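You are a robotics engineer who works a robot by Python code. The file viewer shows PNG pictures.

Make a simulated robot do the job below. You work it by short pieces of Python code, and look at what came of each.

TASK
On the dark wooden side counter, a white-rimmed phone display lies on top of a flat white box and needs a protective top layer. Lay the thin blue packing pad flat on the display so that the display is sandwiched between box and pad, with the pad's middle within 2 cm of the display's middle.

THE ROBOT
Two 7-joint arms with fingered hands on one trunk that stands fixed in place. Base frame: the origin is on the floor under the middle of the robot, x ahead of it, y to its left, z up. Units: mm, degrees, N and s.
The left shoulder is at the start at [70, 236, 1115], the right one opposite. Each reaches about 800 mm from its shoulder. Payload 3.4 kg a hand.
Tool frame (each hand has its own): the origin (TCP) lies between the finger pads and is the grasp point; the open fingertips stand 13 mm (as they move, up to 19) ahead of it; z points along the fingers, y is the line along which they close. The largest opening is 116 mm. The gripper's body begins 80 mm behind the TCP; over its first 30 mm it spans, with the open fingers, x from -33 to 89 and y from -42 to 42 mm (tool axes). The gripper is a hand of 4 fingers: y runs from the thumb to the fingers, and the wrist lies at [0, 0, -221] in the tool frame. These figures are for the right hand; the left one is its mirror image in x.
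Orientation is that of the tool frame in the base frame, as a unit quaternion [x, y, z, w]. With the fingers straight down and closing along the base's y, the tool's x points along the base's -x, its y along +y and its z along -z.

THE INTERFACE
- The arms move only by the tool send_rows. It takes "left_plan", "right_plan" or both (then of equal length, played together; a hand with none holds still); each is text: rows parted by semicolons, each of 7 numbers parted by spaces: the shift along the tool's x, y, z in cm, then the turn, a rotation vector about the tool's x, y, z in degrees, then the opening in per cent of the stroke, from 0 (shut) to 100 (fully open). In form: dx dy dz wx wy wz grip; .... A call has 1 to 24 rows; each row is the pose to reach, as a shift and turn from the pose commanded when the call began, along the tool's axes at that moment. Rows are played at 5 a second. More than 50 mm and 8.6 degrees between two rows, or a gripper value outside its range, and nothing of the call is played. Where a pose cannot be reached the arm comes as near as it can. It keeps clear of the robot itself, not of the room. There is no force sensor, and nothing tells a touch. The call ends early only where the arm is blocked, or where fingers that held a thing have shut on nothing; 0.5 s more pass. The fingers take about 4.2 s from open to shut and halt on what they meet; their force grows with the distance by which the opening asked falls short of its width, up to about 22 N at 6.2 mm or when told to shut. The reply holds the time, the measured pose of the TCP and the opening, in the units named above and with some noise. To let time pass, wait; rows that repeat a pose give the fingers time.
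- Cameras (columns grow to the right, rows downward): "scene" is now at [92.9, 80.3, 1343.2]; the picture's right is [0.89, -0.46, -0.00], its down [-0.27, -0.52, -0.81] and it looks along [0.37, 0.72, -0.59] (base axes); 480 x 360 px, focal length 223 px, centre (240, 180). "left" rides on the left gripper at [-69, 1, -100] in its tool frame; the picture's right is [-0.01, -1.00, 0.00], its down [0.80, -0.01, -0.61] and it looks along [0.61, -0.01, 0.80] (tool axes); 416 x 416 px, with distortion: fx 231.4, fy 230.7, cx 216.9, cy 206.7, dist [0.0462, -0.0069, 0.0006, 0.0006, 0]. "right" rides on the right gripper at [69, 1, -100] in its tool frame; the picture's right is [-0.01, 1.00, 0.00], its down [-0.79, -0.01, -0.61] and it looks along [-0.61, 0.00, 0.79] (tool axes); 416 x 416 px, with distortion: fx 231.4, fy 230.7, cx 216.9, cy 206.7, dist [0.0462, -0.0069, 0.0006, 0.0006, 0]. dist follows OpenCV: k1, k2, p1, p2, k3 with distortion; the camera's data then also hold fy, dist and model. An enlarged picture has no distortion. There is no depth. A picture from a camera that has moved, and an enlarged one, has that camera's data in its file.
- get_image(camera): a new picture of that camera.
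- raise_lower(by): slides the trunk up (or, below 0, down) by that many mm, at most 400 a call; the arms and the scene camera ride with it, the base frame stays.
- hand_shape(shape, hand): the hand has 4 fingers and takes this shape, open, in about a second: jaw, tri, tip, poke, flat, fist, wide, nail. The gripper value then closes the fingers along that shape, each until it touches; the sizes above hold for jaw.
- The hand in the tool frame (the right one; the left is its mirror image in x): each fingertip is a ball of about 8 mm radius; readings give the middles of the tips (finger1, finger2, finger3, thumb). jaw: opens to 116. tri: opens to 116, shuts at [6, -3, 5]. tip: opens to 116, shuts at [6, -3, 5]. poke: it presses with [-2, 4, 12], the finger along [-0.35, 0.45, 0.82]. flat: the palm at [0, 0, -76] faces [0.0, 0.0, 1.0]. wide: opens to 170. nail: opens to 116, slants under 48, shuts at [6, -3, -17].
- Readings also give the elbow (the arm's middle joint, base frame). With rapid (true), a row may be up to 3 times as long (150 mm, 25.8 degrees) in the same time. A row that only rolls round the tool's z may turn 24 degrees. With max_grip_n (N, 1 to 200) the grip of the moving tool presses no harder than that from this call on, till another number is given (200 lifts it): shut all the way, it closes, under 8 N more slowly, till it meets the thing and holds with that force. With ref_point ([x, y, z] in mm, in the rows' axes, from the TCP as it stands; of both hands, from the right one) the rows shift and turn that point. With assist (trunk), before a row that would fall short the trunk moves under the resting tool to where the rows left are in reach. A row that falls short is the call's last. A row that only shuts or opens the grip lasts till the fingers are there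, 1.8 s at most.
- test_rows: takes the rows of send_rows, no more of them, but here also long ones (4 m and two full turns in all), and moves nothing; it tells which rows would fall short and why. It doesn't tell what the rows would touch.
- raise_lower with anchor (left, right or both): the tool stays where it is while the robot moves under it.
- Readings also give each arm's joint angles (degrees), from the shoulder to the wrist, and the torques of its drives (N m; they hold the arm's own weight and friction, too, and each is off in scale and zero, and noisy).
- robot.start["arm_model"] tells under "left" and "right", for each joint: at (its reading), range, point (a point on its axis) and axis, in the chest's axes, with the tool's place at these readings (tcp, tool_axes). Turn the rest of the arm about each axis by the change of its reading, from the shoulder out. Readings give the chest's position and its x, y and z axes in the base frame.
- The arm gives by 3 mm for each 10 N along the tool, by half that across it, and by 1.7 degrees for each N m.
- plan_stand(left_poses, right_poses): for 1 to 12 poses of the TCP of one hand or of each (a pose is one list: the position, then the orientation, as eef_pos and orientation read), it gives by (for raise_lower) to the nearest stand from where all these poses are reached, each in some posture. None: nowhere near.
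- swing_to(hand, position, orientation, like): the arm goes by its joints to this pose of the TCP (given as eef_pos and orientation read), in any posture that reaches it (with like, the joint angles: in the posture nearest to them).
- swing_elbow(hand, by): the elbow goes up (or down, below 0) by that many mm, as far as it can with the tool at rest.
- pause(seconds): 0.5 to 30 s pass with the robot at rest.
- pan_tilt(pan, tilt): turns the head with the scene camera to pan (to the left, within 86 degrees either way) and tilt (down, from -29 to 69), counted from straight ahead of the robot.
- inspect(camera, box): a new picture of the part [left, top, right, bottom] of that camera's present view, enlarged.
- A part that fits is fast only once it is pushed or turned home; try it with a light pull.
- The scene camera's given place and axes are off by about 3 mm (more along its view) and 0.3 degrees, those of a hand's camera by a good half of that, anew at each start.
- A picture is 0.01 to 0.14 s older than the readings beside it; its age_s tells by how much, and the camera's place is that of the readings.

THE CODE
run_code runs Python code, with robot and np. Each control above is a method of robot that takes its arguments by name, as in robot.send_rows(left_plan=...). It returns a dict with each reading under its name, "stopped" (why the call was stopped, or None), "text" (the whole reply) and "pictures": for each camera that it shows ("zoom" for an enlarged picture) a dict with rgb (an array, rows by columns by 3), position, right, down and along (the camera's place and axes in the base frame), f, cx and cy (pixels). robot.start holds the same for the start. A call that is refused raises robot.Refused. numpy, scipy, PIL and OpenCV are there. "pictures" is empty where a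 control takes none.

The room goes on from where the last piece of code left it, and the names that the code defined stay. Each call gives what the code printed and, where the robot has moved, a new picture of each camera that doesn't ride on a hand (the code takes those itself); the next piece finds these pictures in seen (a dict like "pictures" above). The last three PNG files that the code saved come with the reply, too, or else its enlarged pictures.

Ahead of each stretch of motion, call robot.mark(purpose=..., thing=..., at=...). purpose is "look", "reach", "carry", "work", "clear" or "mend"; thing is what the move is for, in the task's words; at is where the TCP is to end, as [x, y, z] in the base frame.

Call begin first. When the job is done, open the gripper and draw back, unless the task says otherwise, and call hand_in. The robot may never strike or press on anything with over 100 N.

Request:
begin()

```text
The code runs in /workdir/runs/start0.
time_s: 0.0
left_eef_pos: [311.3, 443.3, 972.9]
left_orientation: [0.0, 1.0, 0.0, 0.0]
left_opening: 116.0
left_shape: jaw
left_fingertips: [[-18.8, 66.7, 4.4], [19.1, 66.2, 4.7], [18.9, -66.1, 5.3], [-19.5, -65.9, 5.1]]
left_joint angles: [62.3, 110.6, -52.2, 123.4, -75.8, 94.3, -73.6]
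left_joint torques: [2.74, 4.78, 5.47, -1.07, -0.03, 0.03, -0.03]
left_elbow: [12.6, 500.6, 1165.1]
right_eef_pos: [533.5, 12.2, 1058.8]
right_orientation: [0.0, 1.0, -0.001, -0.001]
right_opening: 115.9
right_shape: jaw
right_fingertips: [[18.8, 66.1, 4.8], [-18.6, 66.6, 5.2], [-19.3, -65.8, 4.5], [19.1, -66.1, 4.9]]
right_joint angles: [105.2, -1.1, -80.2, 49.3, -84.3, 106.9, 142.6]
right_joint torques: [22.6, 2.81, 5.89, 0.37, -0.02, 0.2, -0.2]
right_elbow: [332.6, -203.0, 1191.7]
trunk travel left (down, up): [-622.0, 318.0]
chest position: [2.0, 1.8, 1117.0]
chest axes: [[1.0, -0.0002, -0.0022], [0.0002, 1.0, -0.0018], [0.0022, 0.0018, 1.0]]
head pan, tilt: [62.9, 35.7]
at 0 s; pictures: scene
```

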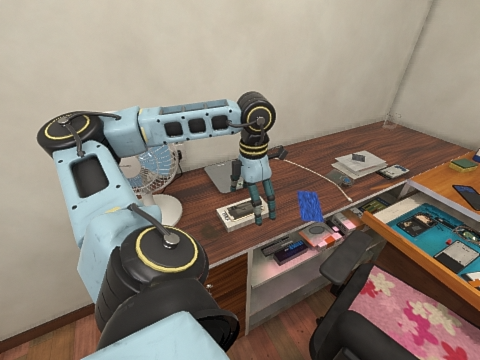

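```python
from PIL import Image
import cv2
print(robot.start.keys())
print(robot.start['arm_model'])
s=robot.start['pictures']['scene']
print({k:v for k,v in s.items() if k!='rgb'})
z1=robot.inspect(camera='scene',box=[200,160,350,270])['pictures']['zoom']
print({k:v for k,v in z1.items() if k!='rgb'}, z1['rgb'].shape)
l=robot.get_image(camera='left')['pictures']['left']
print({k:v for k,v in l.items() if k!='rgb'})
Image.fromarray(z1['rgb']).save('a.png')
Image.fromarray(l['rgb']).resize((832,832),Image.LANCZOS).save('b.png')
Image.fromarray(s['rgb']).resize((1440,1080),Image.LANCZOS).save('c.png')
```

```text
dict_keys(['stopped', 'text', 'time_s', 'left_eef_pos', 'left_orientation', 'left_opening', 'left_shape', 'left_fingertips', 'left_joint angles', 'left_joint torques', 'left_elbow', 'right_eef_pos', 'right_orientation', 'right_opening', 'right_shape', 'right_fingertips', 'right_joint angles', 'right_joint torques', 'right_elbow', 'trunk travel left (down, up)', 'chest position', 'chest axes', 'head pan, tilt', 'pictures', 'arm_model'])
{'left': {'at': [62.31, 110.63, -52.21, 123.42, -75.78, 94.3, -73.58], 'range': [[-66.0, 170.0], [-23.0, 147.0], [-147.0, 147.0], [2.0, 144.0], [-164.0, 164.0], [-115.0, 115.0], [-172.0, 172.0]], 'point': [[67.5, 167.2, 0.5], [67.5, 234.1, 0.7], [41.9, 310.9, 14.2], [9.0, 498.0, 51.5], [109.2, 497.3, 66.1], [306.5, 438.8, 82.1], [306.7, 439.0, 27.1]], 'axis': [[0.0, -1.0, -0.0018], [0.4628, -0.0016, 0.8865], [0.3124, -0.9356, -0.1647], [0.1426, 0.2176, -0.9656], [-0.956, 0.2831, -0.0774], [0.2837, 0.9589, 0.0035], [-0.0033, -0.0027, 1.0]], 'slides': [False, False, False, False, False, False, False], 'tcp': [307.3, 439.4, -139.3], 'tool_axes': [[-1.0, 0.001, -0.0033], [0.001, 1.0, 0.0027], [0.0033, 0.0027, -1.0]]}, 'right': {'at': [105.22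, -1.12, -80.24, 49.29, -84.28, 106.87, 142.56], 'range': [[-66.0, 170.0], [-23.0, 147.0], [-147.0, 147.0], [2.0, 144.0], [-164.0, 164.0], [-115.0, 115.0], [-172.0, 172.0]], 'point': [[67.5, -171.1, -0.1], [67.5, -238.0, -0.2], [146.7, -236.5, 21.5], [329.4, -204.6, 76.8], [408.0, -148.8, 108.1], [527.8, 7.8, 168.7], [528.0, 8.0, 113.7]], 'axis': [[0.0, -1.0, -0.0018], [0.2646, 0.0017, -0.9644], [0.9642, 0.0192, 0.2646], [-0.2576, -0.1712, 0.951], [0.5807, 0.7592, 0.2939], [-0.7941, 0.6078, -0.0009], [0.0031, 0.0026, -1.0]], 'slides': [False, False, False, False, False, False, False], 'tcp': [528.5, 8.4, -52.7], 'tool_axes': [[-1.0, -0.0002, -0.0031], [-0.0002, 1.0, 0.0026], [0.0031, 0.0026, -1.0]]}}
{'position': array([  92.9,   80.3, 1343.2]), 'right': array([ 0.8901, -0.4558, -0.0012]), 'down': array([-0.2678, -0.5209, -0.8106]), 'along': array([ 0.3689,  0.7218, -0.5857]), 'f': 223.0, 'cx': 240.0, 'cy': 180.0, 'age_s': 0.025}
{'position': array([  92.9,   80.3, 1343.2]), 'right': array([ 0.8901, -0.4558, -0.0012]), 'down': array([-0.2678, -0.5209, -0.8106]), 'along': array([ 0.3689,  0.7218, -0.5857]), 'f': 713.6, 'cx': 128.0, 'cy': 68.0, 'age_s': 0.025} (360, 480, 3)
{'position': array([ 380. ,  444. , 1073.1]), 'right': array([ 0.0074, -1.    ,  0.    ]), 'down': array([-0.794 , -0.0059,  0.6079]), 'along': array([-0.6079, -0.0046, -0.794 ]), 'f': 231.4, 'cx': 216.9, 'cy': 206.7, 'fy': 230.7, 'dist': array([ 0.0462, -0.0069,  0.0006,  0.0006,  0.    ]), 'model': 'radial', 'age_s': 0.029}
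at 0 s; pictures: a.png, b.png, c.png
```

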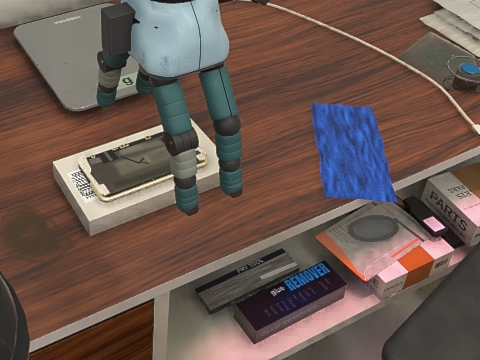

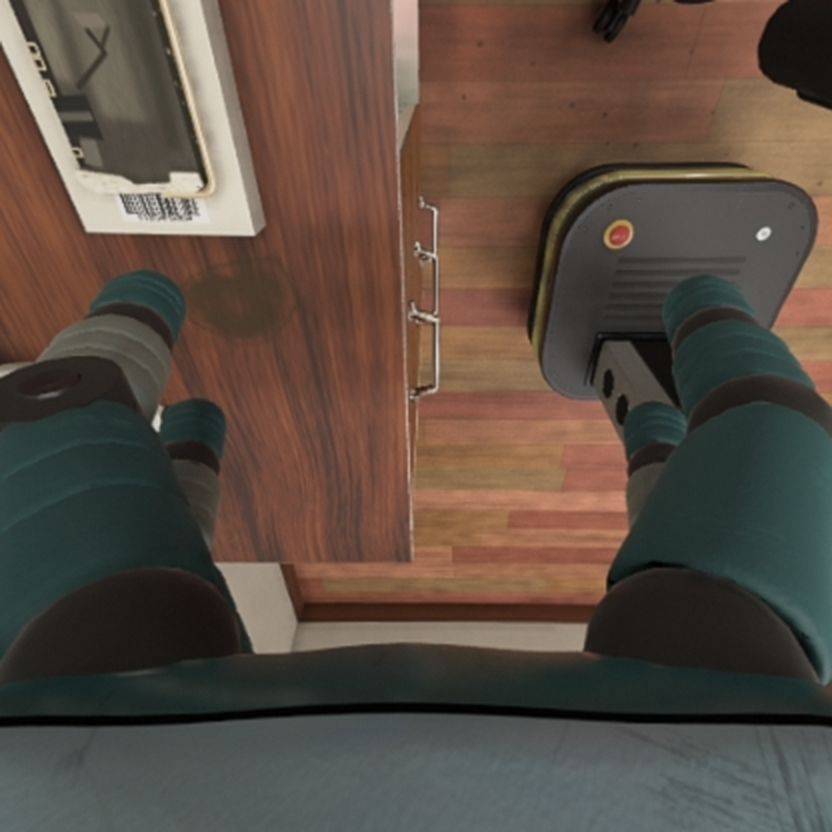

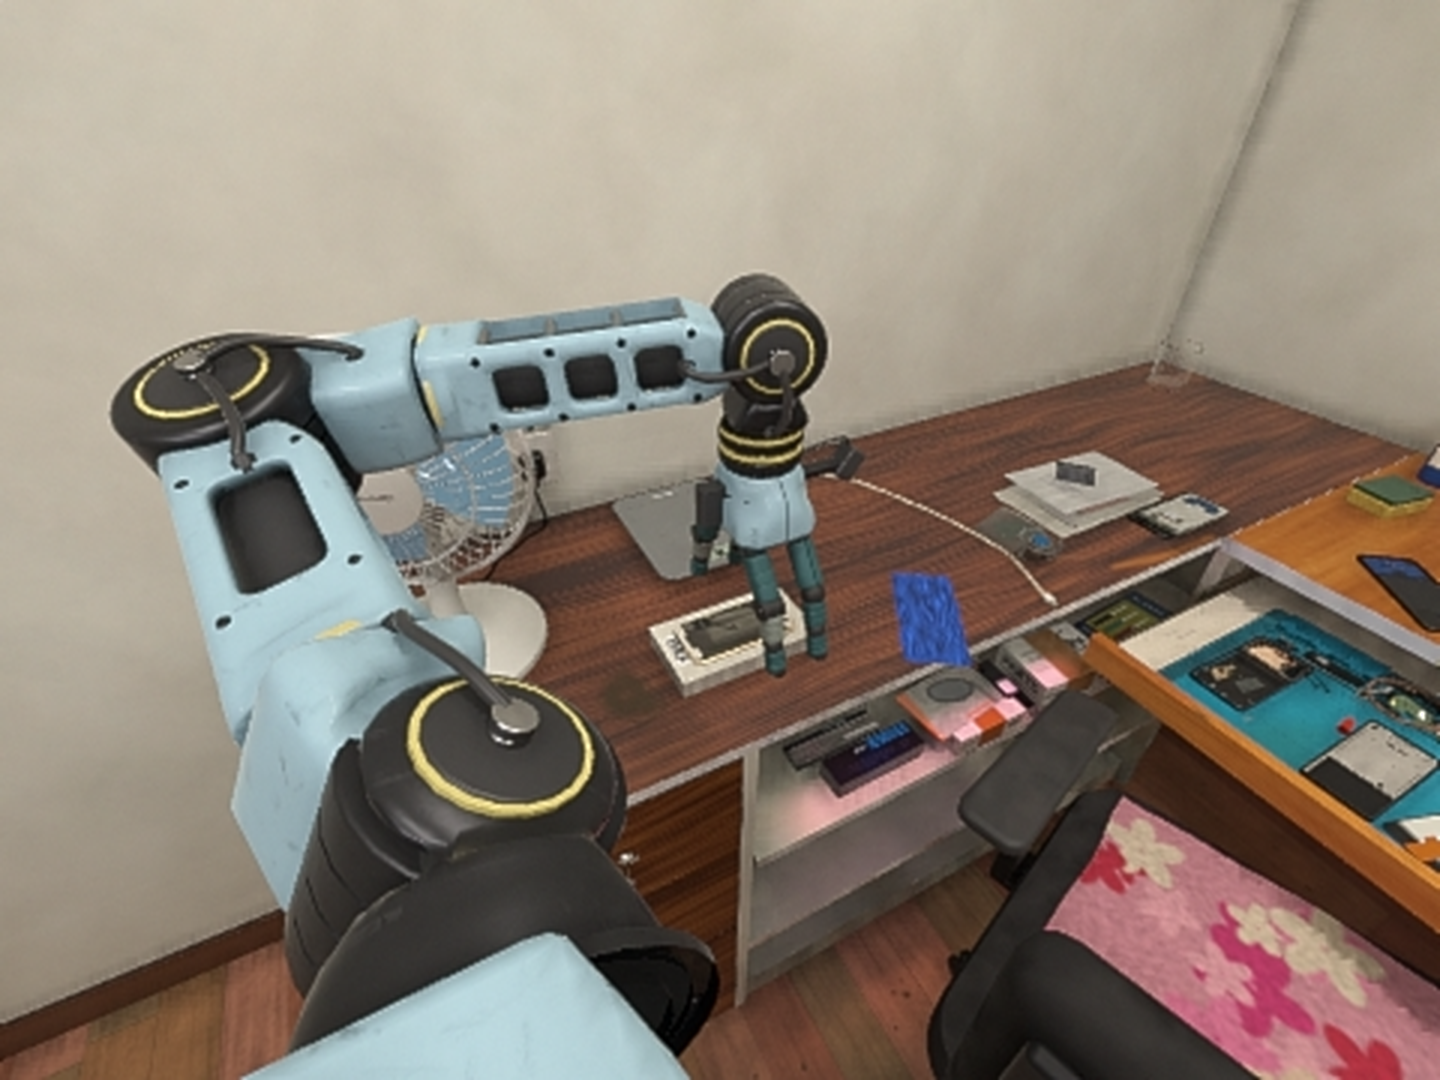

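```python
def save(p,name,k=2):
    im=Image.fromarray(p['rgb']); im.resize((im.width*k,im.height*k),Image.LANCZOS).save(name)
zp=robot.inspect(camera='scene',box=[270,176,350,236])['pictures']['zoom']
zb=robot.inspect(camera='scene',box=[205,185,285,245])['pictures']['zoom']
r=robot.get_image(camera='right')['pictures']['right']
save(zp,'a.png');save(zb,'b.png');save(r,'c.png')
for p in (zp,zb,r): print({k:v for k,v in p.items() if k!='rgb'})
```

```text
{'position': array([  92.9,   80.3, 1343.2]), 'right': array([ 0.8901, -0.4558, -0.0012]), 'down': array([-0.2678, -0.5209, -0.8106]), 'along': array([ 0.3689,  0.7218, -0.5857]), 'f': 1338.0, 'cx': -180.0, 'cy': 24.0, 'age_s': 0.025}
{'position': array([  92.9,   80.3, 1343.2]), 'right': array([ 0.8901, -0.4558, -0.0012]), 'down': array([-0.2678, -0.5209, -0.8106]), 'along': array([ 0.3689,  0.7218, -0.5857]), 'f': 1338.0, 'cx': 210.0, 'cy': -30.0, 'age_s': 0.025}
{'position': array([ 465.1,   13.6, 1161.8]), 'right': array([ 8.8e-03,  1.0e+00, -6.0e-04]), 'down': array([ 0.7942, -0.0066,  0.6075]), 'along': array([ 0.6075, -0.0058, -0.7943]), 'f': 231.4, 'cx': 216.9, 'cy': 206.7, 'fy': 230.7, 'dist': array([ 0.0462, -0.0069,  0.0006,  0.0006,  0.    ]), 'model': 'radial', 'age_s': 0.019}
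at 0 s; pictures: a.png, b.png, c.png
```

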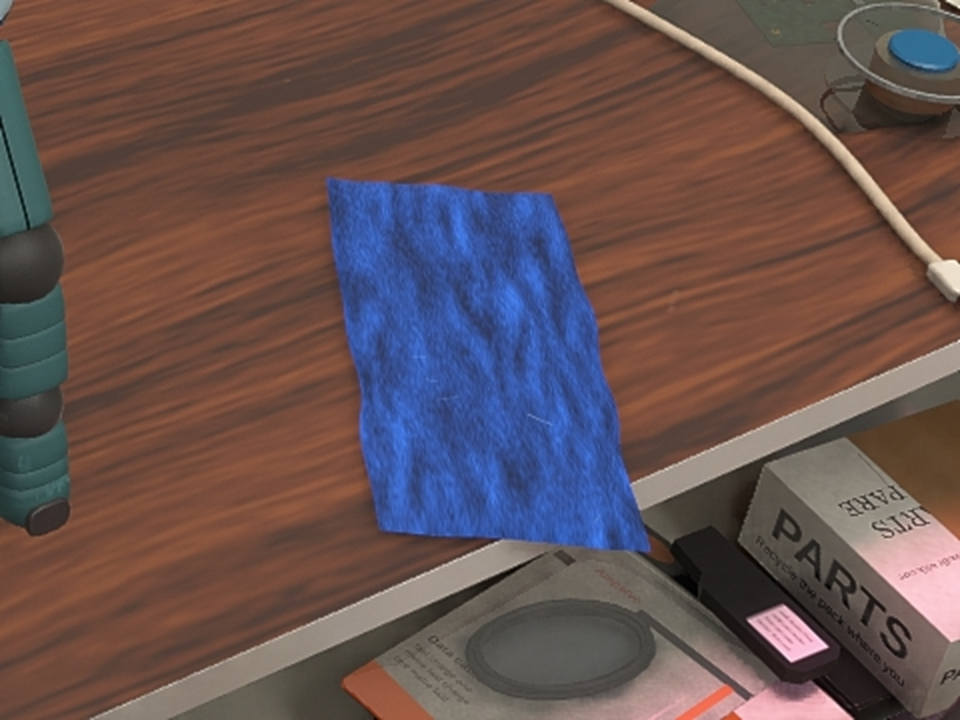

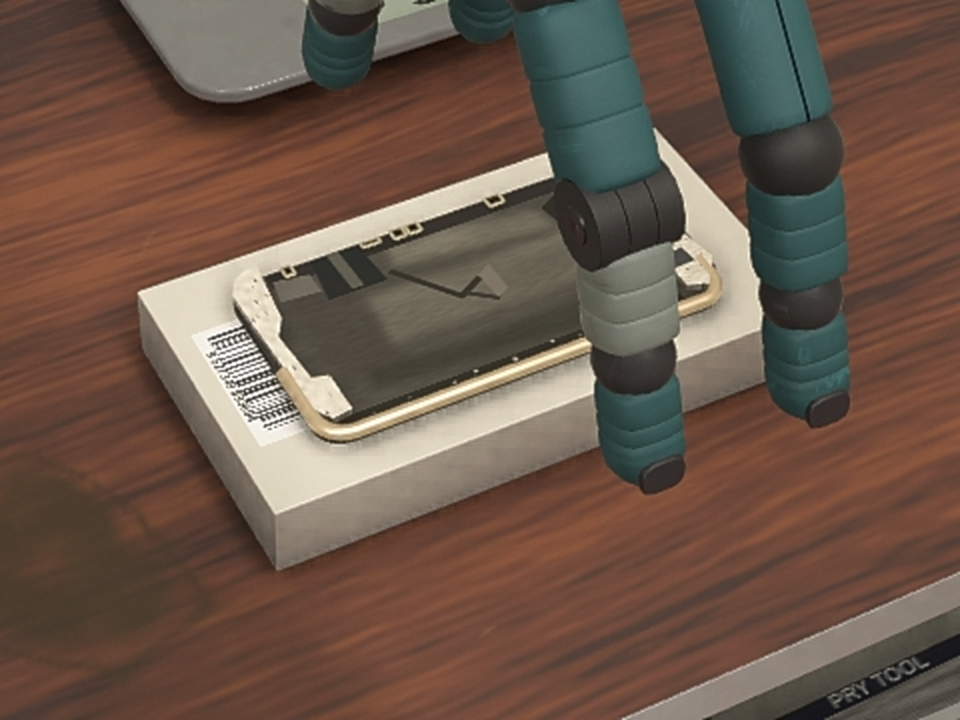

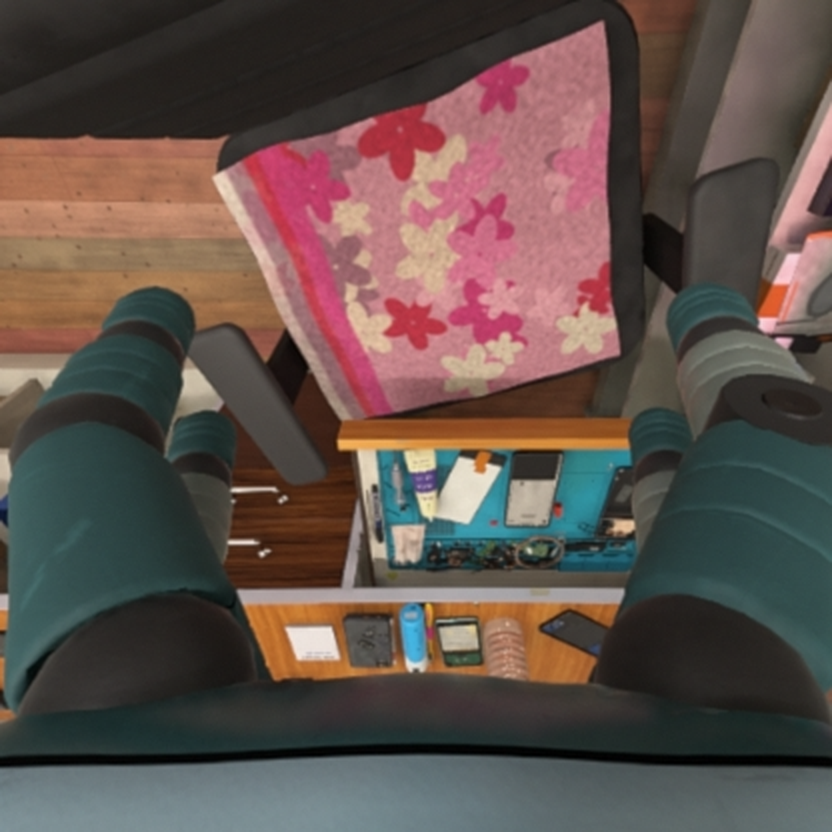

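```python
def ray(p,u,v,k=1):
    u=(u+0.5)/k-0.5; v=(v+0.5)/k-0.5
    if 'dist' in p and p.get('dist') is not None:
        K=np.array([[p['f'],0,p['cx']],[0,p.get('fy',p['f']),p['cy']],[0,0,1.]])
        x,y=cv2.undistortPoints(np.array([[[u,v]]],float),K,np.array(p['dist'],float))[0,0]
    else:
        x=(u-p['cx'])/p['f']; y=(v-p['cy'])/p.get('fy',p['f'])
    d=p['along']+x*p['right']+y*p['down']
    return np.array(p['position'],float), d/np.linalg.norm(d)
def onz(p,u,v,z,k=2):
    o,d=ray(p,u,v,k); return o+d*(z-o[2])/d[2]
def tri(*rays):
    A=np.zeros((3,3));b=np.zeros(3)
    for o,d in rays:
        M=np.eye(3)-np.outer(d,d);A+=M;b+=M@o
    X=np.linalg.solve(A,b)
    return X,[float(np.linalg.norm(np.cross(X-o,d))) for o,d in rays]
def proj(p,X,k=1):
    d=np.array(X,float)-p['position']; z=d@p['along']; x=d@p['right']/z; y=d@p['down']/z
    if p.get('dist') is not None:
        k1,k2,p1,p2,k3=p['dist']; r2=x*x+y*y; f=1+k1*r2+k2*r2*r2
        x,y=x*f+2*p1*x*y+p2*(r2+2*x*x), y*f+p1*(r2+2*y*y)+2*p2*x*y
    return np.array([(x*p['f']+p['cx']+.5)*k-.5,(y*p.get('fy',p['f'])+p['cy']+.5)*k-.5])
np.set_printoptions(precision=1,suppress=True)
print(tri(ray(zb,275,513,2),ray(l,254,236,2)))
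print(tri(ray(zb,138,293,2),ray(l,85,232,2)))
print(tri(ray(zb,278,570,2),ray(l,265,224,2)))
zl=robot.inspect(camera='left',box=[0,0,140,140])['pictures']['zoom']
print({k:v for k,v in zl.items() if k!='rgb'},zl['rgb'].shape)
save(zl,'a.png')
zs=robot.inspect(camera='scene',box=[240,150,480,330])['pictures']['zoom']
save(zs,'b.png')
```

```text
(array([290.2, 555.6, 774.7]), [0.3203621829446848, 0.32036218294470514])
(array([290.1, 657.6, 773.4]), [0.10837214683945481, 0.10837214683967458])
(array([290.5, 555.9, 750.4]), [0.5467511708431675, 0.5467511708430901])
{'position': array([ 380. ,  444. , 1073.1]), 'right': array([ 0., -1.,  0.]), 'down': array([-0.8, -0. ,  0.6]), 'along': array([-0.6, -0. , -0.8]), 'f': 707.6, 'cx': 642.6, 'cy': 613.9, 'age_s': 0.029} (416, 416, 3)
at 0 s; pictures: a.png, b.png
```

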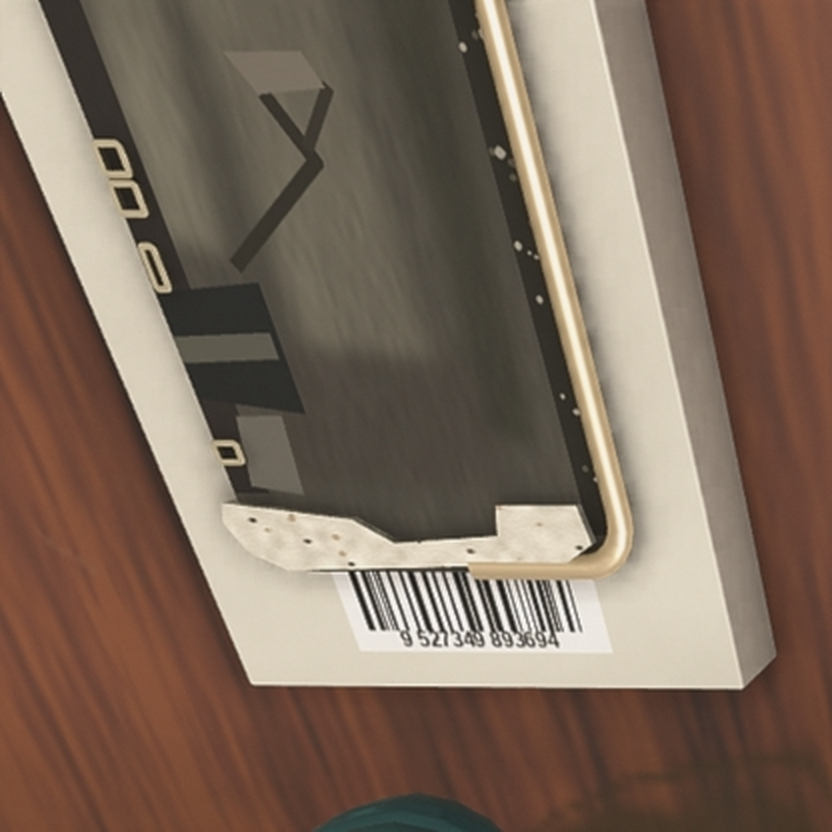

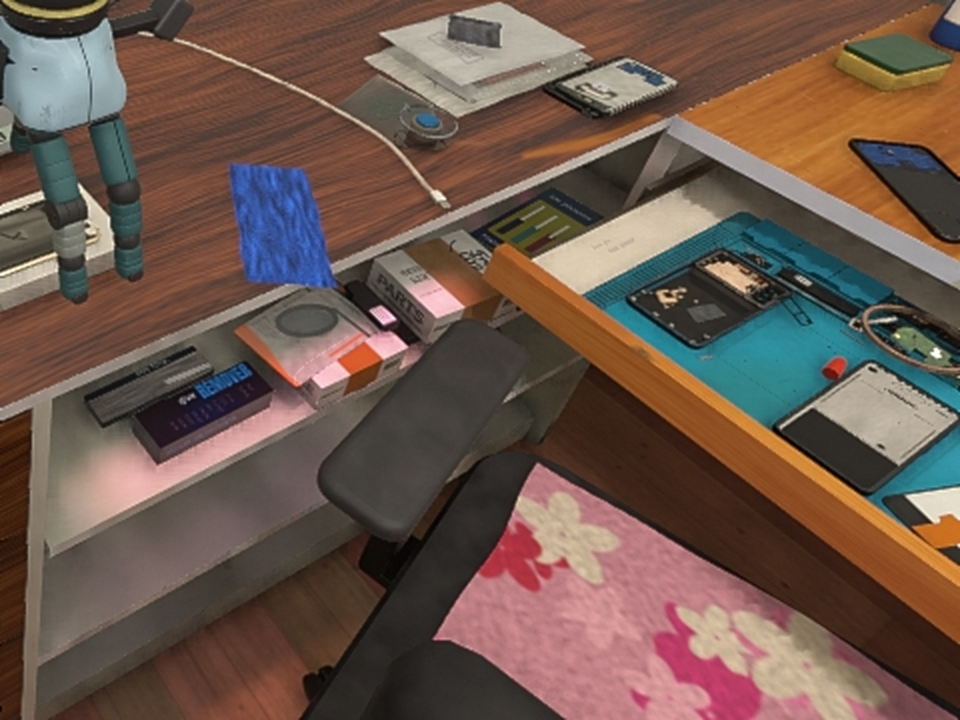

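```python
print(tri(ray(zb,275,513,2),ray(zl,742,688,2)))
print(tri(ray(zb,138,293,2),ray(zl,251,685,2)))
print(tri(ray(zb,278,570,2),ray(zl,776,655,2)))
print('disp feats',tri(ray(zb,390,272,2),ray(zl,236,266,2)),tri(ray(zb,465,294,2),ray(zl,318,160,2)),tri(ray(zb,289,271,2),ray(zl,229,453,2)),tri(ray(zb,330,375,2),ray(zl,497,506,2)))
pc=[onz(zp,u,v,752) for u,v in [(328,178),(552,194),(650,552),(381,530)]]
for p in pc: print('pad',p)
print([np.linalg.norm(pc[i]-pc[(i+1)%4]) for i in range(4)], np.mean(pc,0))
for u,v in [(92,718),(495,541),(632,482),(958,341)]: print('edge',onz(zp,u,v,750))
for u,v in [(398,150),(405,400),(410,558)]: print('edge l',onz(l,u,v,750))
for u,v in [(275,513),(138,293),(657,128)]: print('box',onz(zb,u,v,774))
for u,v in [(228,272),(325,448),(733,296),(688,235)]: print('disp',onz(zb,u,v,778))
# lower edge of the counter lip
o,d=ray(zp,958,368,2); print(o+d*(470-o[1])/d[1])
# arm rest
print('armrest',tri(ray(zs,325,480,2),ray(r,770,162,2)),tri(ray(zs,400,530,2),ray(r,695,180,2)))
print('seat',tri(ray(zs,437,636,2),ray(r,604,22,2)),tri(ray(zs,536,464,2),ray(r,620,355,2)))
```

```text
(array([290.2, 555.5, 774.7]), [0.4829647204531686, 0.48296472045315514])
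(array([290. , 656.6, 773.9]), [0.28886381246685744, 0.2888638124669192])
(array([290.2, 555.2, 751.2]), [0.5315392392483612, 0.5315392392482874])
disp feats (array([361.7, 626.3, 777. ]), [0.5467179496004628, 0.5467179496003852]) (array([376.5, 604.7, 779.6]), [0.5889106976248523, 0.5889106976244931]) (array([333.2, 638.9, 779.2]), [0.47031755037934847, 0.47031755037960193]) (array([324.8, 591.9, 780.2]), [0.5401757087491913, 0.5401757087491653])
pad [645.7 628.2 752. ]
pad [709.8 585.2 752. ]
pad [616.6 441.9 752. ]
pad [550.9 485.8 752. ]
[np.float64(77.16044559374859), np.float64(170.92502454835318), np.float64(78.92710888176263), np.float64(171.12338745849584)] [630.7 535.3 752. ]
edge [432.9 467.3 750. ]
edge [580.1 467.9 750. ]
edge [634.7 467.7 750. ]
edge [776.6 467.4 750. ]
edge l [334.5 465.7 750. ]
edge l [147.5 467.4 750. ]
edge l [-76.6 468.5 750. ]
box [290.3 556.6 774. ]
box [289.9 656.9 774. ]
box [472.7 651.6 774. ]
disp [316.7 648.8 778. ]
disp [311.8 569.  778. ]
disp [449.3 568.8 778. ]
disp [451.6 598.5 778. ]
[787.  470.  731.5]
armrest (array([559.7, 356.6, 614.7]), [0.13117701279687835, 0.13117701279696148]) (array([573.9, 285.8, 624.5]), [3.550367352064162, 3.550367352064153])
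seat (array([454.8, 161.3, 741. ]), [31.65116374146272, 31.651163741462703]) (array([863.5, 319.7, 479.5]), [1.6076850110156937, 1.6076850110155605])
at 0 s; pictures: none, as the robot has not moved
```

```python
robot.mark(purpose='look',thing='blue packing pad and the chair beside the counter',at=[311,443,973])
R=robot.pan_tilt(pan=40,tilt=48)
print(R['text'])
s2=robot.get_image(camera='scene')['pictures']['scene']
save(s2,'a.png',3)
```

```text
time_s: 1.3
left_eef_pos: [311.0, 443.2, 973.3]
left_orientation: [0.0, 1.0, -0.001, 0.0]
left_opening: 116.0
left_shape: jaw
left_fingertips: [[-18.8, 66.7, 4.4], [19.1, 66.2, 4.7], [18.9, -66.1, 5.3], [-19.5, -65.9, 5.1]]
left_joint angles: [62.3, 110.6, -52.2, 123.4, -75.7, 94.4, -73.6]
left_joint torques: [2.69, 4.48, 5.52, -1.32, -0.06, 0.01, -0.01]
left_elbow: [12.6, 500.6, 1165.1]
right_eef_pos: [533.3, 11.9, 1058.7]
right_orientation: [0.0, 1.0, -0.001, -0.001]
right_opening: 115.9
right_shape: jaw
right_fingertips: [[18.8, 66.1, 4.8], [-18.6, 66.6, 5.2], [-19.3, -65.8, 4.5], [19.1, -66.1, 4.9]]
right_joint angles: [105.2, -1.1, -80.3, 49.3, -84.3, 106.9, 142.6]
right_joint torques: [22.68, 3.15, 5.84, 0.28, -0.04, 0.17, -0.22]
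right_elbow: [332.6, -203.0, 1191.7]
trunk travel left (down, up): [-622.0, 318.0]
chest position: [2.0, 1.8, 1117.0]
chest axes: [[1.0, 0.0, -0.0022], [0.0, 1.0, -0.0018], [0.0022, 0.0018, 1.0]]
head pan, tilt: [40.0, 48.1]
at 1 s; pictures: scene, a.png
```

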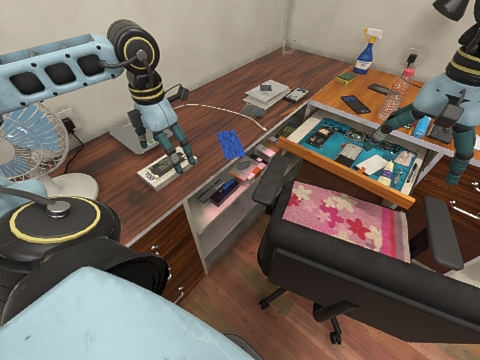

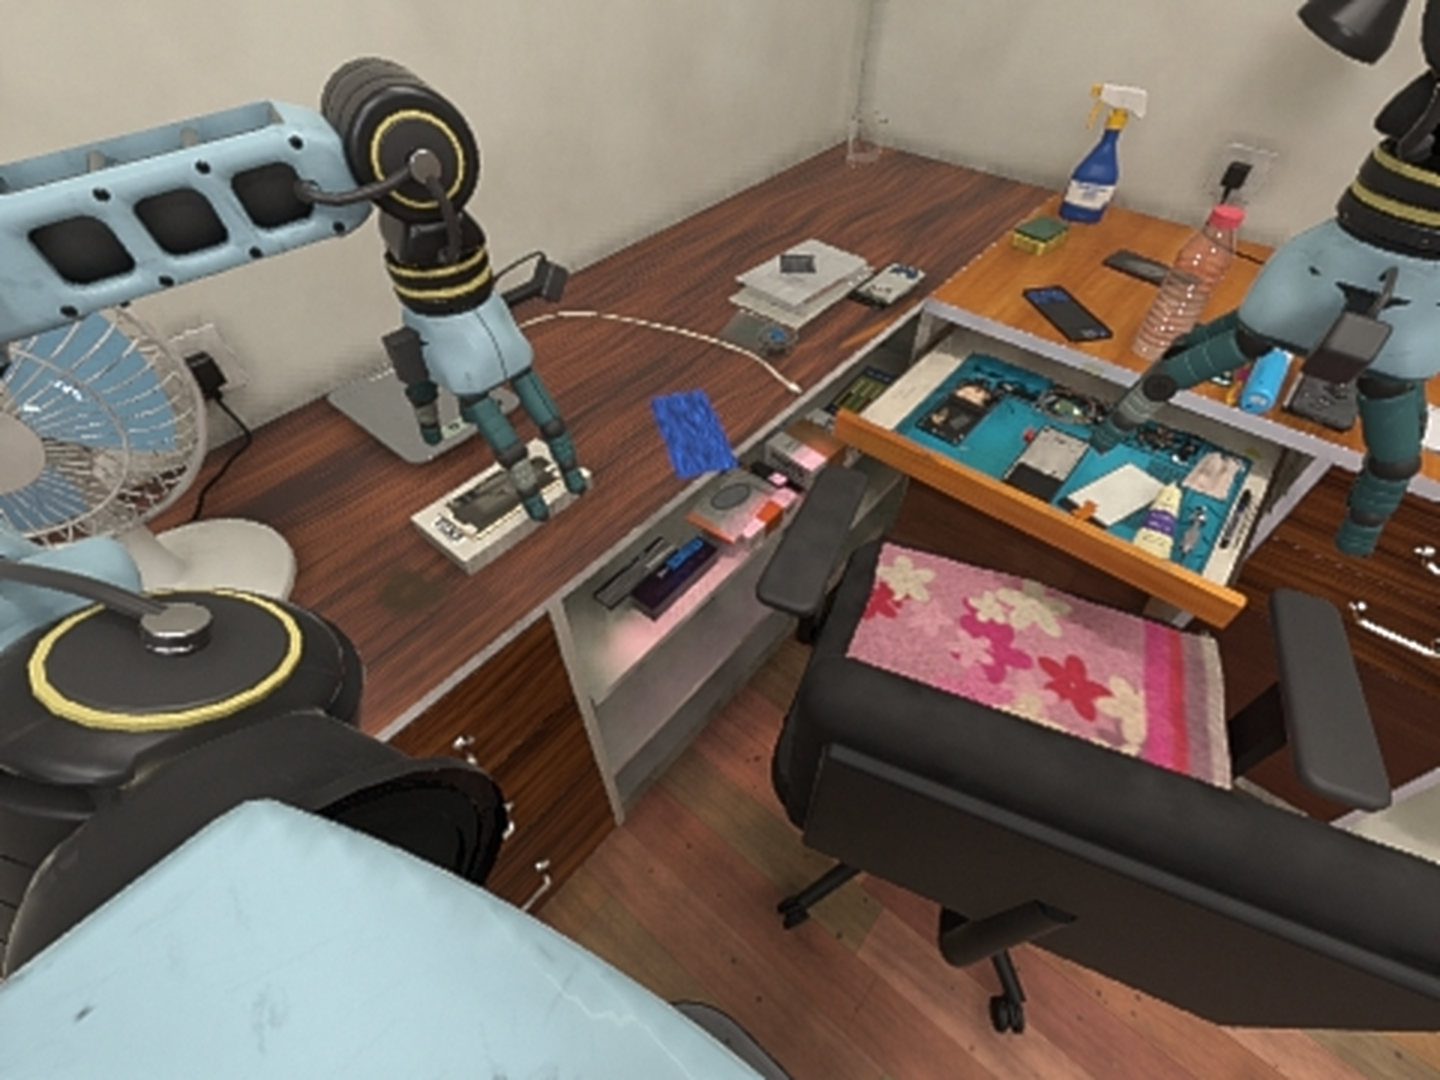

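```python
np.set_printoptions(precision=2,suppress=True)
print({k:v for k,v in s2.items() if k!='rgb'})
for z in (800,850,900,950,1000,1050):
    print(z,[onz(s2,u,v,z,3)[:2].round() for u,v in [(810,680),(845,655),(1230,790),(1435,865),(828,745),(1435,975)]], [onz(r,u,v,z,2)[:2].round() for u,v in [(0,137),(230,135),(0,115),(250,0),(480,0)]])
print('fan base',[onz(s2,u,v,755,3).round() for u,v in [(295,560),(240,520),(285,600)]])
zp2=robot.inspect(camera='scene',box=[195,118,275,178])['pictures']['zoom']
save(zp2,'a.png')
zr=robot.inspect(camera='right',box=[0,0,416,200])['pictures']['zoom']
Image.fromarray((255*(r['rgb']/255.)**0.45).astype(np.uint8)).resize((832,832)).save('b.png')
zc=robot.inspect(camera='scene',box=[222,145,254,169])['pictures']['zoom']
save(zc,'c.png')
```

```text
{'position': array([ 113.2,   52.9, 1325.2]), 'right': array([ 0.64, -0.77, -0.  ]), 'down': array([-0.57, -0.48, -0.67]), 'along': array([ 0.51,  0.43, -0.75]), 'f': 223.0, 'cx': 240.0, 'cy': 180.0, 'age_s': 0.028}
800 [array([396., 187.]), array([438., 178.]), array([ 529., -123.]), array([ 565., -253.]), array([356., 141.]), array([ 481., -259.])] [array([ 510., -272.]), array([ 507., -123.]), array([ 498., -265.]), array([442., -92.]), array([442.,  40.])]
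850 [array([370., 175.]), array([407., 166.]), array([ 489., -107.]), array([ 522., -224.]), array([333., 133.]), array([ 446., -230.])] [array([ 504., -233.]), array([ 501., -104.]), array([ 493., -226.]), array([445., -77.]), array([445.,  36.])]
900 [array([343., 162.]), array([376., 154.]), array([450., -90.]), array([ 479., -195.]), array([310., 124.]), array([ 411., -200.])] [array([ 498., -193.]), array([495., -85.]), array([ 489., -188.]), array([448., -63.]), array([449.,  32.])]
950 [array([316., 149.]), array([345., 142.]), array([410., -73.]), array([ 436., -165.]), array([287., 116.]), array([ 376., -170.])] [array([ 491., -154.]), array([490., -66.]), array([ 484., -149.]), array([451., -48.]), array([452.,  29.])]
1000 [array([289., 136.]), array([314., 130.]), array([370., -56.]), array([ 393., -136.]), array([264., 107.]), array([ 341., -141.])] [array([ 485., -114.]), array([484., -47.]), array([ 480., -111.]), array([455., -34.]), array([455.,  25.])]
1050 [array([262., 123.]), array([284., 118.]), array([331., -39.]), array([ 350., -107.]), array([240.,  99.]), array([ 306., -111.])] [array([479., -75.]), array([478., -28.]), array([475., -72.]), array([458., -19.]), array([458.,  22.])]
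fan base [array([177., 725., 755.]), array([165., 835., 755.]), array([142., 680., 755.])]
at 1 s; pictures: a.png, b.png, c.png
```

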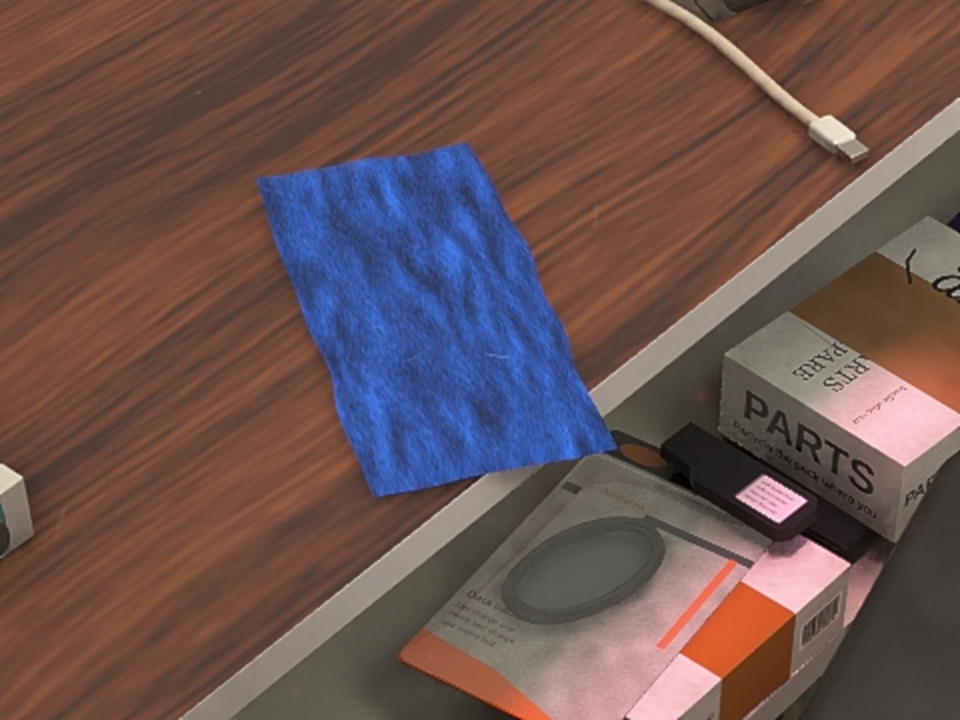

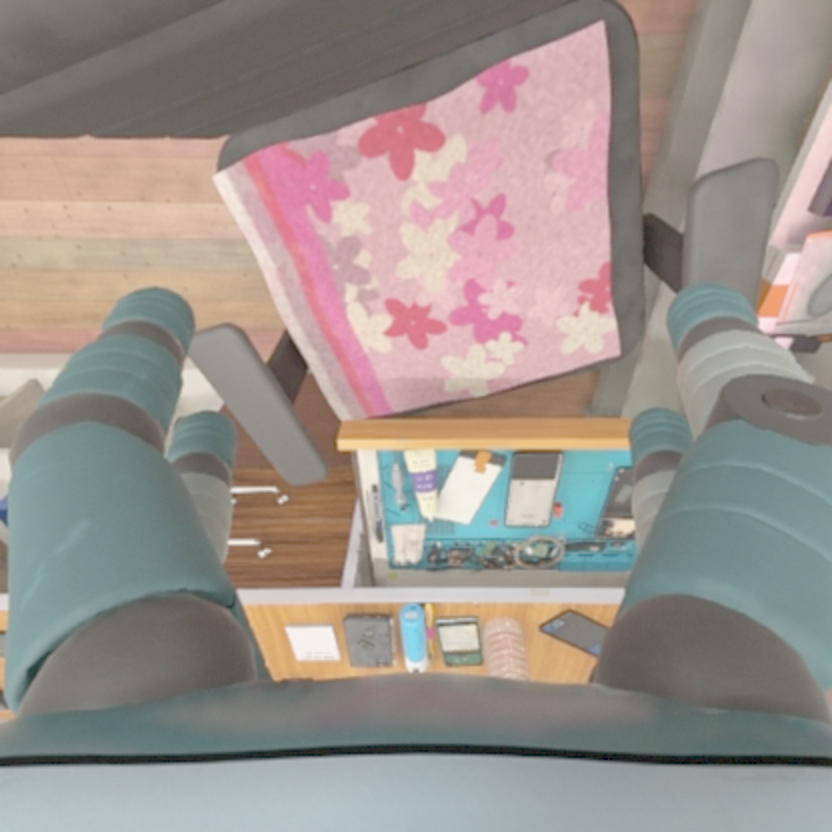

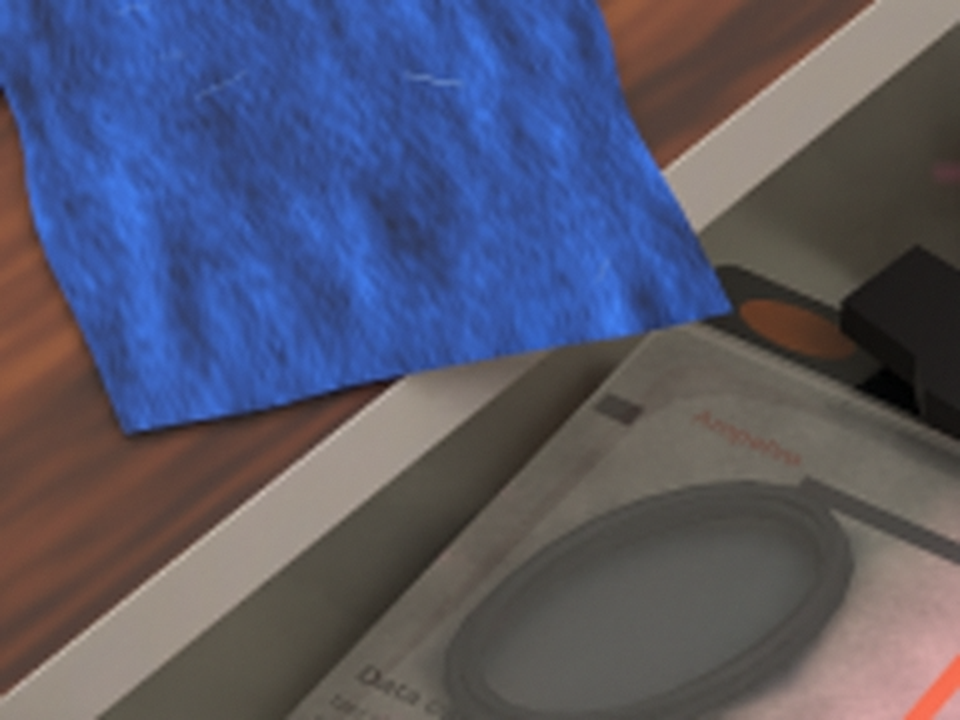

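```python
from scipy.spatial.transform import Rotation as Rot, Slerp
pc2=[onz(zp2,u,v,752) for u,v in [(257,178),(468,143),(618,449),(374,496)]]
print(np.array(pc2)); print([onz(zp2,u,v,750) for u,v in [(183,718),(484,474),(589,392),(958,98)]])
def ori(az,pitch,roll=0):
    a,p=np.radians([az,pitch])
    z=np.array([np.cos(a)*np.cos(p),np.sin(a)*np.cos(p),-np.sin(p)])
    y=np.array([np.cos(a)*np.sin(p),np.sin(a)*np.sin(p),np.cos(p)])
    return Rot.from_matrix(np.c_[np.cross(y,z),y,z])*Rot.from_rotvec([0,0,np.radians(roll)])
PIN=np.array([19.,0,5])
def tcp_for(pin,Rm): return np.array(pin,float)-Rm.apply(PIN)
cmd={'p':np.array([311.15,443.25,973.1]),'R':Rot.from_quat([0,1,0,0]),'g':100}
def rows(poses):
    out=[];pp,pR=cmd['p'],cmd['R'];mx=[0,0]
    for p,Rm,g in poses:
        d=cmd['R'].inv().apply(np.array(p)-cmd['p'])/10
        w=(cmd['R'].inv()*Rm).as_rotvec(degrees=True)
        mx=[max(mx[0],np.linalg.norm(p-pp)),max(mx[1],np.degrees((pR.inv()*Rm).magnitude()))];pp,pR=p,Rm
        out.append(' '.join('%.3f'%v for v in [*d,*w,g]))
    print('rows',len(out),'max step',np.round(mx,1))
    return '; '.join(out)
def show(R):
    for k in ['stopped','time_s','left_eef_pos','left_orientation','left_opening','left_fingertips','left_joint angles','left_joint torques','left_elbow','chest position']: print(k,R.get(k))
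def go(poses,**kw):
    R=robot.send_rows(left_plan=rows(poses),**kw)
    cmd.update(p=np.array(poses[-1][0],float),R=poses[-1][1],g=poses[-1][2])
    show(R)
    print('err',np.array(R['left_eef_pos'])-cmd['p'],(Rot.from_quat(R['left_orientation'])*cmd['R'].inv()).as_rotvec(degrees=True))
    return R
def ease(n):
    t=np.arange(1,n+1)/n; return 0.35*t+0.65*(3*t*t-2*t**3)
def path(p1,R1,g1,n,via=None,p0=None,R0=None,g0=None):
    p0=cmd['p'] if p0 is None else np.array(p0,float); R0=cmd['R'] if R0 is None else R0; g0=cmd['g'] if g0 is None else g0
    sl=Slerp([0,1],Rot.concatenate([R0,R1])); p1=np.array(p1,float)
    c=(p0+p1)/2 if via is None else np.array(via,float)
    return [((1-t)**2*p0+2*t*(1-t)*c+t*t*p1,sl(min(t,1.0)),g0+(g1-g0)*t) for t in ease(n)]
Rg=ori(60,20)
pg=tcp_for([612,456,752],Rg); print(pg)
pre=pg-Rg.apply([0,0,50])
P=path(pre,Rg,32,16,via=[500,420,900])
T=robot.test_rows(left_plan=rows(P+[(pg,Rg,32)])); print(T['text'])
Rp=ori(3.3,20); pp_=tcp_for([307,578,795],Rp)
T=robot.test_rows(left_plan=rows(P+[(pg,Rg,32),(pg+[0,30,170],Rg,32),(pp_+[130,60,170],Rp,32),(pp_,Rp,32),(pp_+[-50,0,0],Rp,32)])); print(T['text'])
```

```text
[[646.83 631.35 752.  ]
 [710.51 587.74 752.  ]
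 [617.84 443.84 752.  ]
 [551.72 488.64 752.  ]]
[array([447.81, 469.1 , 750.  ]), array([583.17, 470.33, 750.  ]), array([635.07, 469.83, 750.  ]), array([849.15, 469.87, 750.  ])]
[626.11 442.43 753.71]
rows 17 max step [50.   6.2]
every row is in reach
left fingertips at the last pose, as now bent (base frame): [[656.0, 455.0, 815.0], [623.0, 474.0, 815.0], [600.0, 435.0, 691.0], [633.0, 416.0, 691.0]]
rows 21 max step [245.8  56.7]
left hand would fall short: row 19, 20, 21 (row 19: joint 3, 5 at its end (1 is at the shoulder); short by 172.0 mm and 42.0 degrees; another posture of the arm reaches the last pose; with assist the robot looks for a place from which the rows are in reach)
left fingertips at the last pose, as now bent (base frame): [[281.0, 540.0, 858.0], [279.0, 578.0, 858.0], [234.0, 575.0, 734.0], [236.0, 537.0, 734.0]]
at 1 s; pictures: scene
```

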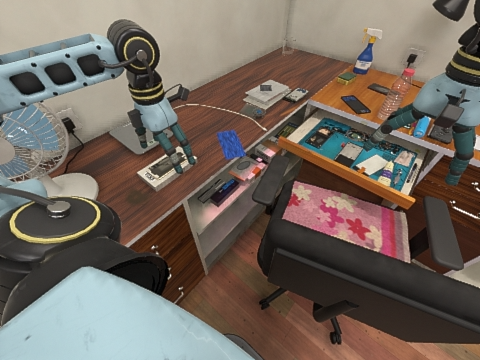

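```python
from scipy.optimize import least_squares
M=robot.start['arm_model']['left']
at=np.array(M['at']);rng=np.array(M['range']);pts=np.array(M['point']);axs=np.array(M['axis']);axs/=np.linalg.norm(axs,axis=1)[:,None]
CH=np.array([2.0,1.8,1117.0]);CA=np.array(robot.start['chest axes']).T
def fk(q,dz=0):
    Rm=np.eye(3);t=np.zeros(3);J=[]
    for i in range(7):
        J.append(Rm@pts[i]+t)
        Ri=Rot.from_rotvec(axs[i]*np.radians(q[i]-at[i])).as_matrix()
        t=t+Rm@(pts[i]-Ri@pts[i]);Rm=Rm@Ri
    p=Rm@np.array(M['tcp'])+t;T=Rm@np.array(M['tool_axes']).T
    c=CH+[0,0,dz]
    return CA@p+c,CA@T,np.array(J)@CA.T+c
def ik(p,Rm,q0,dz=0,w=0.02):
    def f(q):
        a,b,_=fk(q,dz)
        return np.r_[a-p,3*(Rot.from_matrix(b)*Rm.inv()).as_rotvec(degrees=True),w*(q-q0)]
    s=least_squares(f,np.clip(q0,rng[:,0]+1,rng[:,1]-1),bounds=(rng[:,0],rng[:,1]))
    return s.x,np.linalg.norm(s.fun[:6])
np.set_printoptions(precision=1,suppress=True,linewidth=170)
q=at.copy()
PP=P+[(pg,Rg,32)]+path(pg+[0,30,120],Rg,0,3,p0=pg,R0=Rg)+path(pp_+[80,30,90],Rp,0,6,p0=pg+[0,30,120],R0=Rg)+path(pp_,Rp,0,3,p0=pp_+[80,30,90],R0=Rp)+[(pp_+[-50,0,0],Rp,0)]
for p,Rm,g in PP:
    q,e=ik(p,Rm,q);print(p,q,round(e,1),fk(q)[2][3],fk(q)[2][5])
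```

```text
[322.1 441.9 968.8] [ 61.1 107.7 -51.8 122.8 -79.3  94.1 -72.5] 0.0 [  24.3  503.4 1162.4] [ 319.9  434.2 1190. ]
[337.8 439.9 962.3] [ 59.9 103.7 -51.  122.7 -84.1  94.8 -70.6] 0.0 [  41.2  506.9 1154.4] [ 332.3  421.1 1182.9]
[357.2 437.5 953.9] [ 58.8  98.6 -50.4 122.3 -90.4  96.2 -68.6] 0.0 [  62.7  509.7 1142.6] [ 347.4  404.7 1172.6]
[379.5 434.6 943.5] [ 57.9  92.6 -50.7 121.5 -98.2  98.1 -66.9] 0.0 [  87.4  510.2 1127.4] [ 364.   385.8 1158.9]
[403.6 431.5 931.3] [  57.5   86.2  -52.   120.2 -107.   100.2  -66.1] 0.0 [ 113.5  507.3 1110.1] [ 381.4  365.3 1141.4]
[428.6 428.2 917.5] [  57.4   79.8  -54.5  118.2 -116.5  101.9  -66. ] 0.0 [ 138.9  500.9 1092.6] [ 398.8  343.9 1120. ]
[453.8 424.7 902.3] [  57.5   73.7  -57.9  115.5 -126.2  102.7  -66.5] 0.0 [ 162.3  491.5 1076.1] [ 415.4  322.7 1095. ]
[478.4 421.2 886. ] [  57.6   68.   -61.9  112.  -135.6  102.7  -67.2] 0.0 [ 183.2  480.  1061. ] [ 431.   302.5 1066.7]
[501.9 417.9 868.9] [  57.7   62.7  -66.1  107.8 -144.5  101.9  -67.8] 0.0 [ 201.5  466.9 1047.3] [ 445.1  284.  1035.8]
[523.7 414.6 851.5] [  57.6   57.7  -70.3  102.8 -152.6  100.4  -68.1] 0.0 [ 217.4  452.7 1034.9] [ 457.6  267.6 1003.3]
[543.4 411.6 834.2] [  57.5   53.   -74.2   97.1 -159.8   98.5  -68. ] 0.0 [ 231.1  437.8 1023.4] [468.4 253.9 970.4]
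[560.7 408.8 817.7] [  60.    48.9  -81.4   91.1 -164.    95.9  -66. ] 0.0 [ 245.9  423.3 1020.1] [477.6 242.8 938.3]
[575.5 406.4 802.4] [  65.6   44.7  -93.1   84.9 -164.    93.   -61.3] 0.0 [ 264.3  407.9 1026.9] [485.2 234.3 908.5]
[587.5 404.4 789. ] [  68.4   40.2 -101.3   78.8 -164.    90.6  -57.7] 0.0 [ 278.6  390.9 1028.3] [491.1 228.2 882.3]
[596.6 402.8 778.3] [  69.5   36.2 -106.8   73.5 -164.    88.8  -55.2] 0.0 [ 288.5  375.3 1026.2] [495.6 224.1 861.2]
[602.6 401.7 770.8] [  69.6   33.3 -110.1   69.4 -164.    87.5  -53.6] 0.0 [ 294.3  363.4 1023. ] [498.5 221.6 846.5]
[626.1 442.4 753.7] [  67.4   30.8 -110.3   55.9 -164.    76.9  -55. ] 0.0 [ 295.4  352.7 1012.3] [522.  262.3 829.4]
[626.1 451.  787.9] [  71.7   36.1 -109.9   64.1 -163.5   79.7  -57.5] 0.0 [ 291.3  375.3 1033.4] [522.  270.9 863.7]
[626.1 463.9 839.5] [  77.7   42.8 -108.9   73.2 -162.5   82.5  -62.2] 0.0 [ 281.8  401.6 1061.3] [522.  283.7 915.2]
[626.1 472.4 873.7] [  81.5   46.4 -108.1   77.7 -161.6   83.7  -65.8] 0.0 [ 274.2  415.3 1077.6] [522.  292.3 949.4]
[600.3 484.8 875.1] [  88.1   55.5 -117.3   90.3 -164.    79.9  -62.8] 0.0 [ 244.8  446.9 1098.1] [477.8 316.6 950.8]
[556.9 505.6 877.4] [ 112.8   62.8 -147.   104.2 -164.    70.5  -57.3] 11.8 [ 207.   472.  1148.7] [419.6 355.4 963.8]
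[504.8 530.6 880.2] [ 132.5  107.2 -147.   115.5 -164.    45.1 -106.5] 33.2 [  37.3  501.9 1054.9] [332.1 447.6 999.4]
[452.6 555.6 883. ] [ 131.3  132.6 -141.   117.3 -164.    24.2 -134.3] 0.0 [-44.9 449.4 986.8] [256.5 486.3 958.8]
[409.2 576.4 885.3] [ 101.2  126.9 -124.   112.4 -158.3   -0.2 -128.3] 0.0 [ -69.8  468.9 1073.2] [204.  542.6 961. ]
[383.4 588.8 886.7] [  89.   126.2 -117.8  107.3 -160.7  -14.6 -123.4] 0.0 [ -71.7  471.7 1106.3] [175.7 576.8 962.4]
[360.6 580.2 861. ] [  93.5  130.  -124.5  107.8 -161.6  -16.3 -127.8] 0.0 [ -86.9  460.6 1091.3] [152.9 568.3 936.8]
[326.2 567.3 822.4] [  98.6  135.5 -133.1  106.9 -163.5  -20.  -133.5] 0.0 [-106.   442.5 1070.8] [118.5 555.4 898.1]
[303.4 558.8 796.7] [ 101.   138.6 -138.1  105.3 -164.   -23.1 -137.5] 0.0 [-115.5  431.1 1059.4] [ 95.7 546.8 872.4]
[253.4 558.8 796.7] [  95.   143.6 -137.2  105.3 -164.   -30.3 -138.9] 0.0 [-136.3  414.  1077.8] [ 45.7 546.8 872.4]
at 1 s; pictures: none, as the robot has not moved
```

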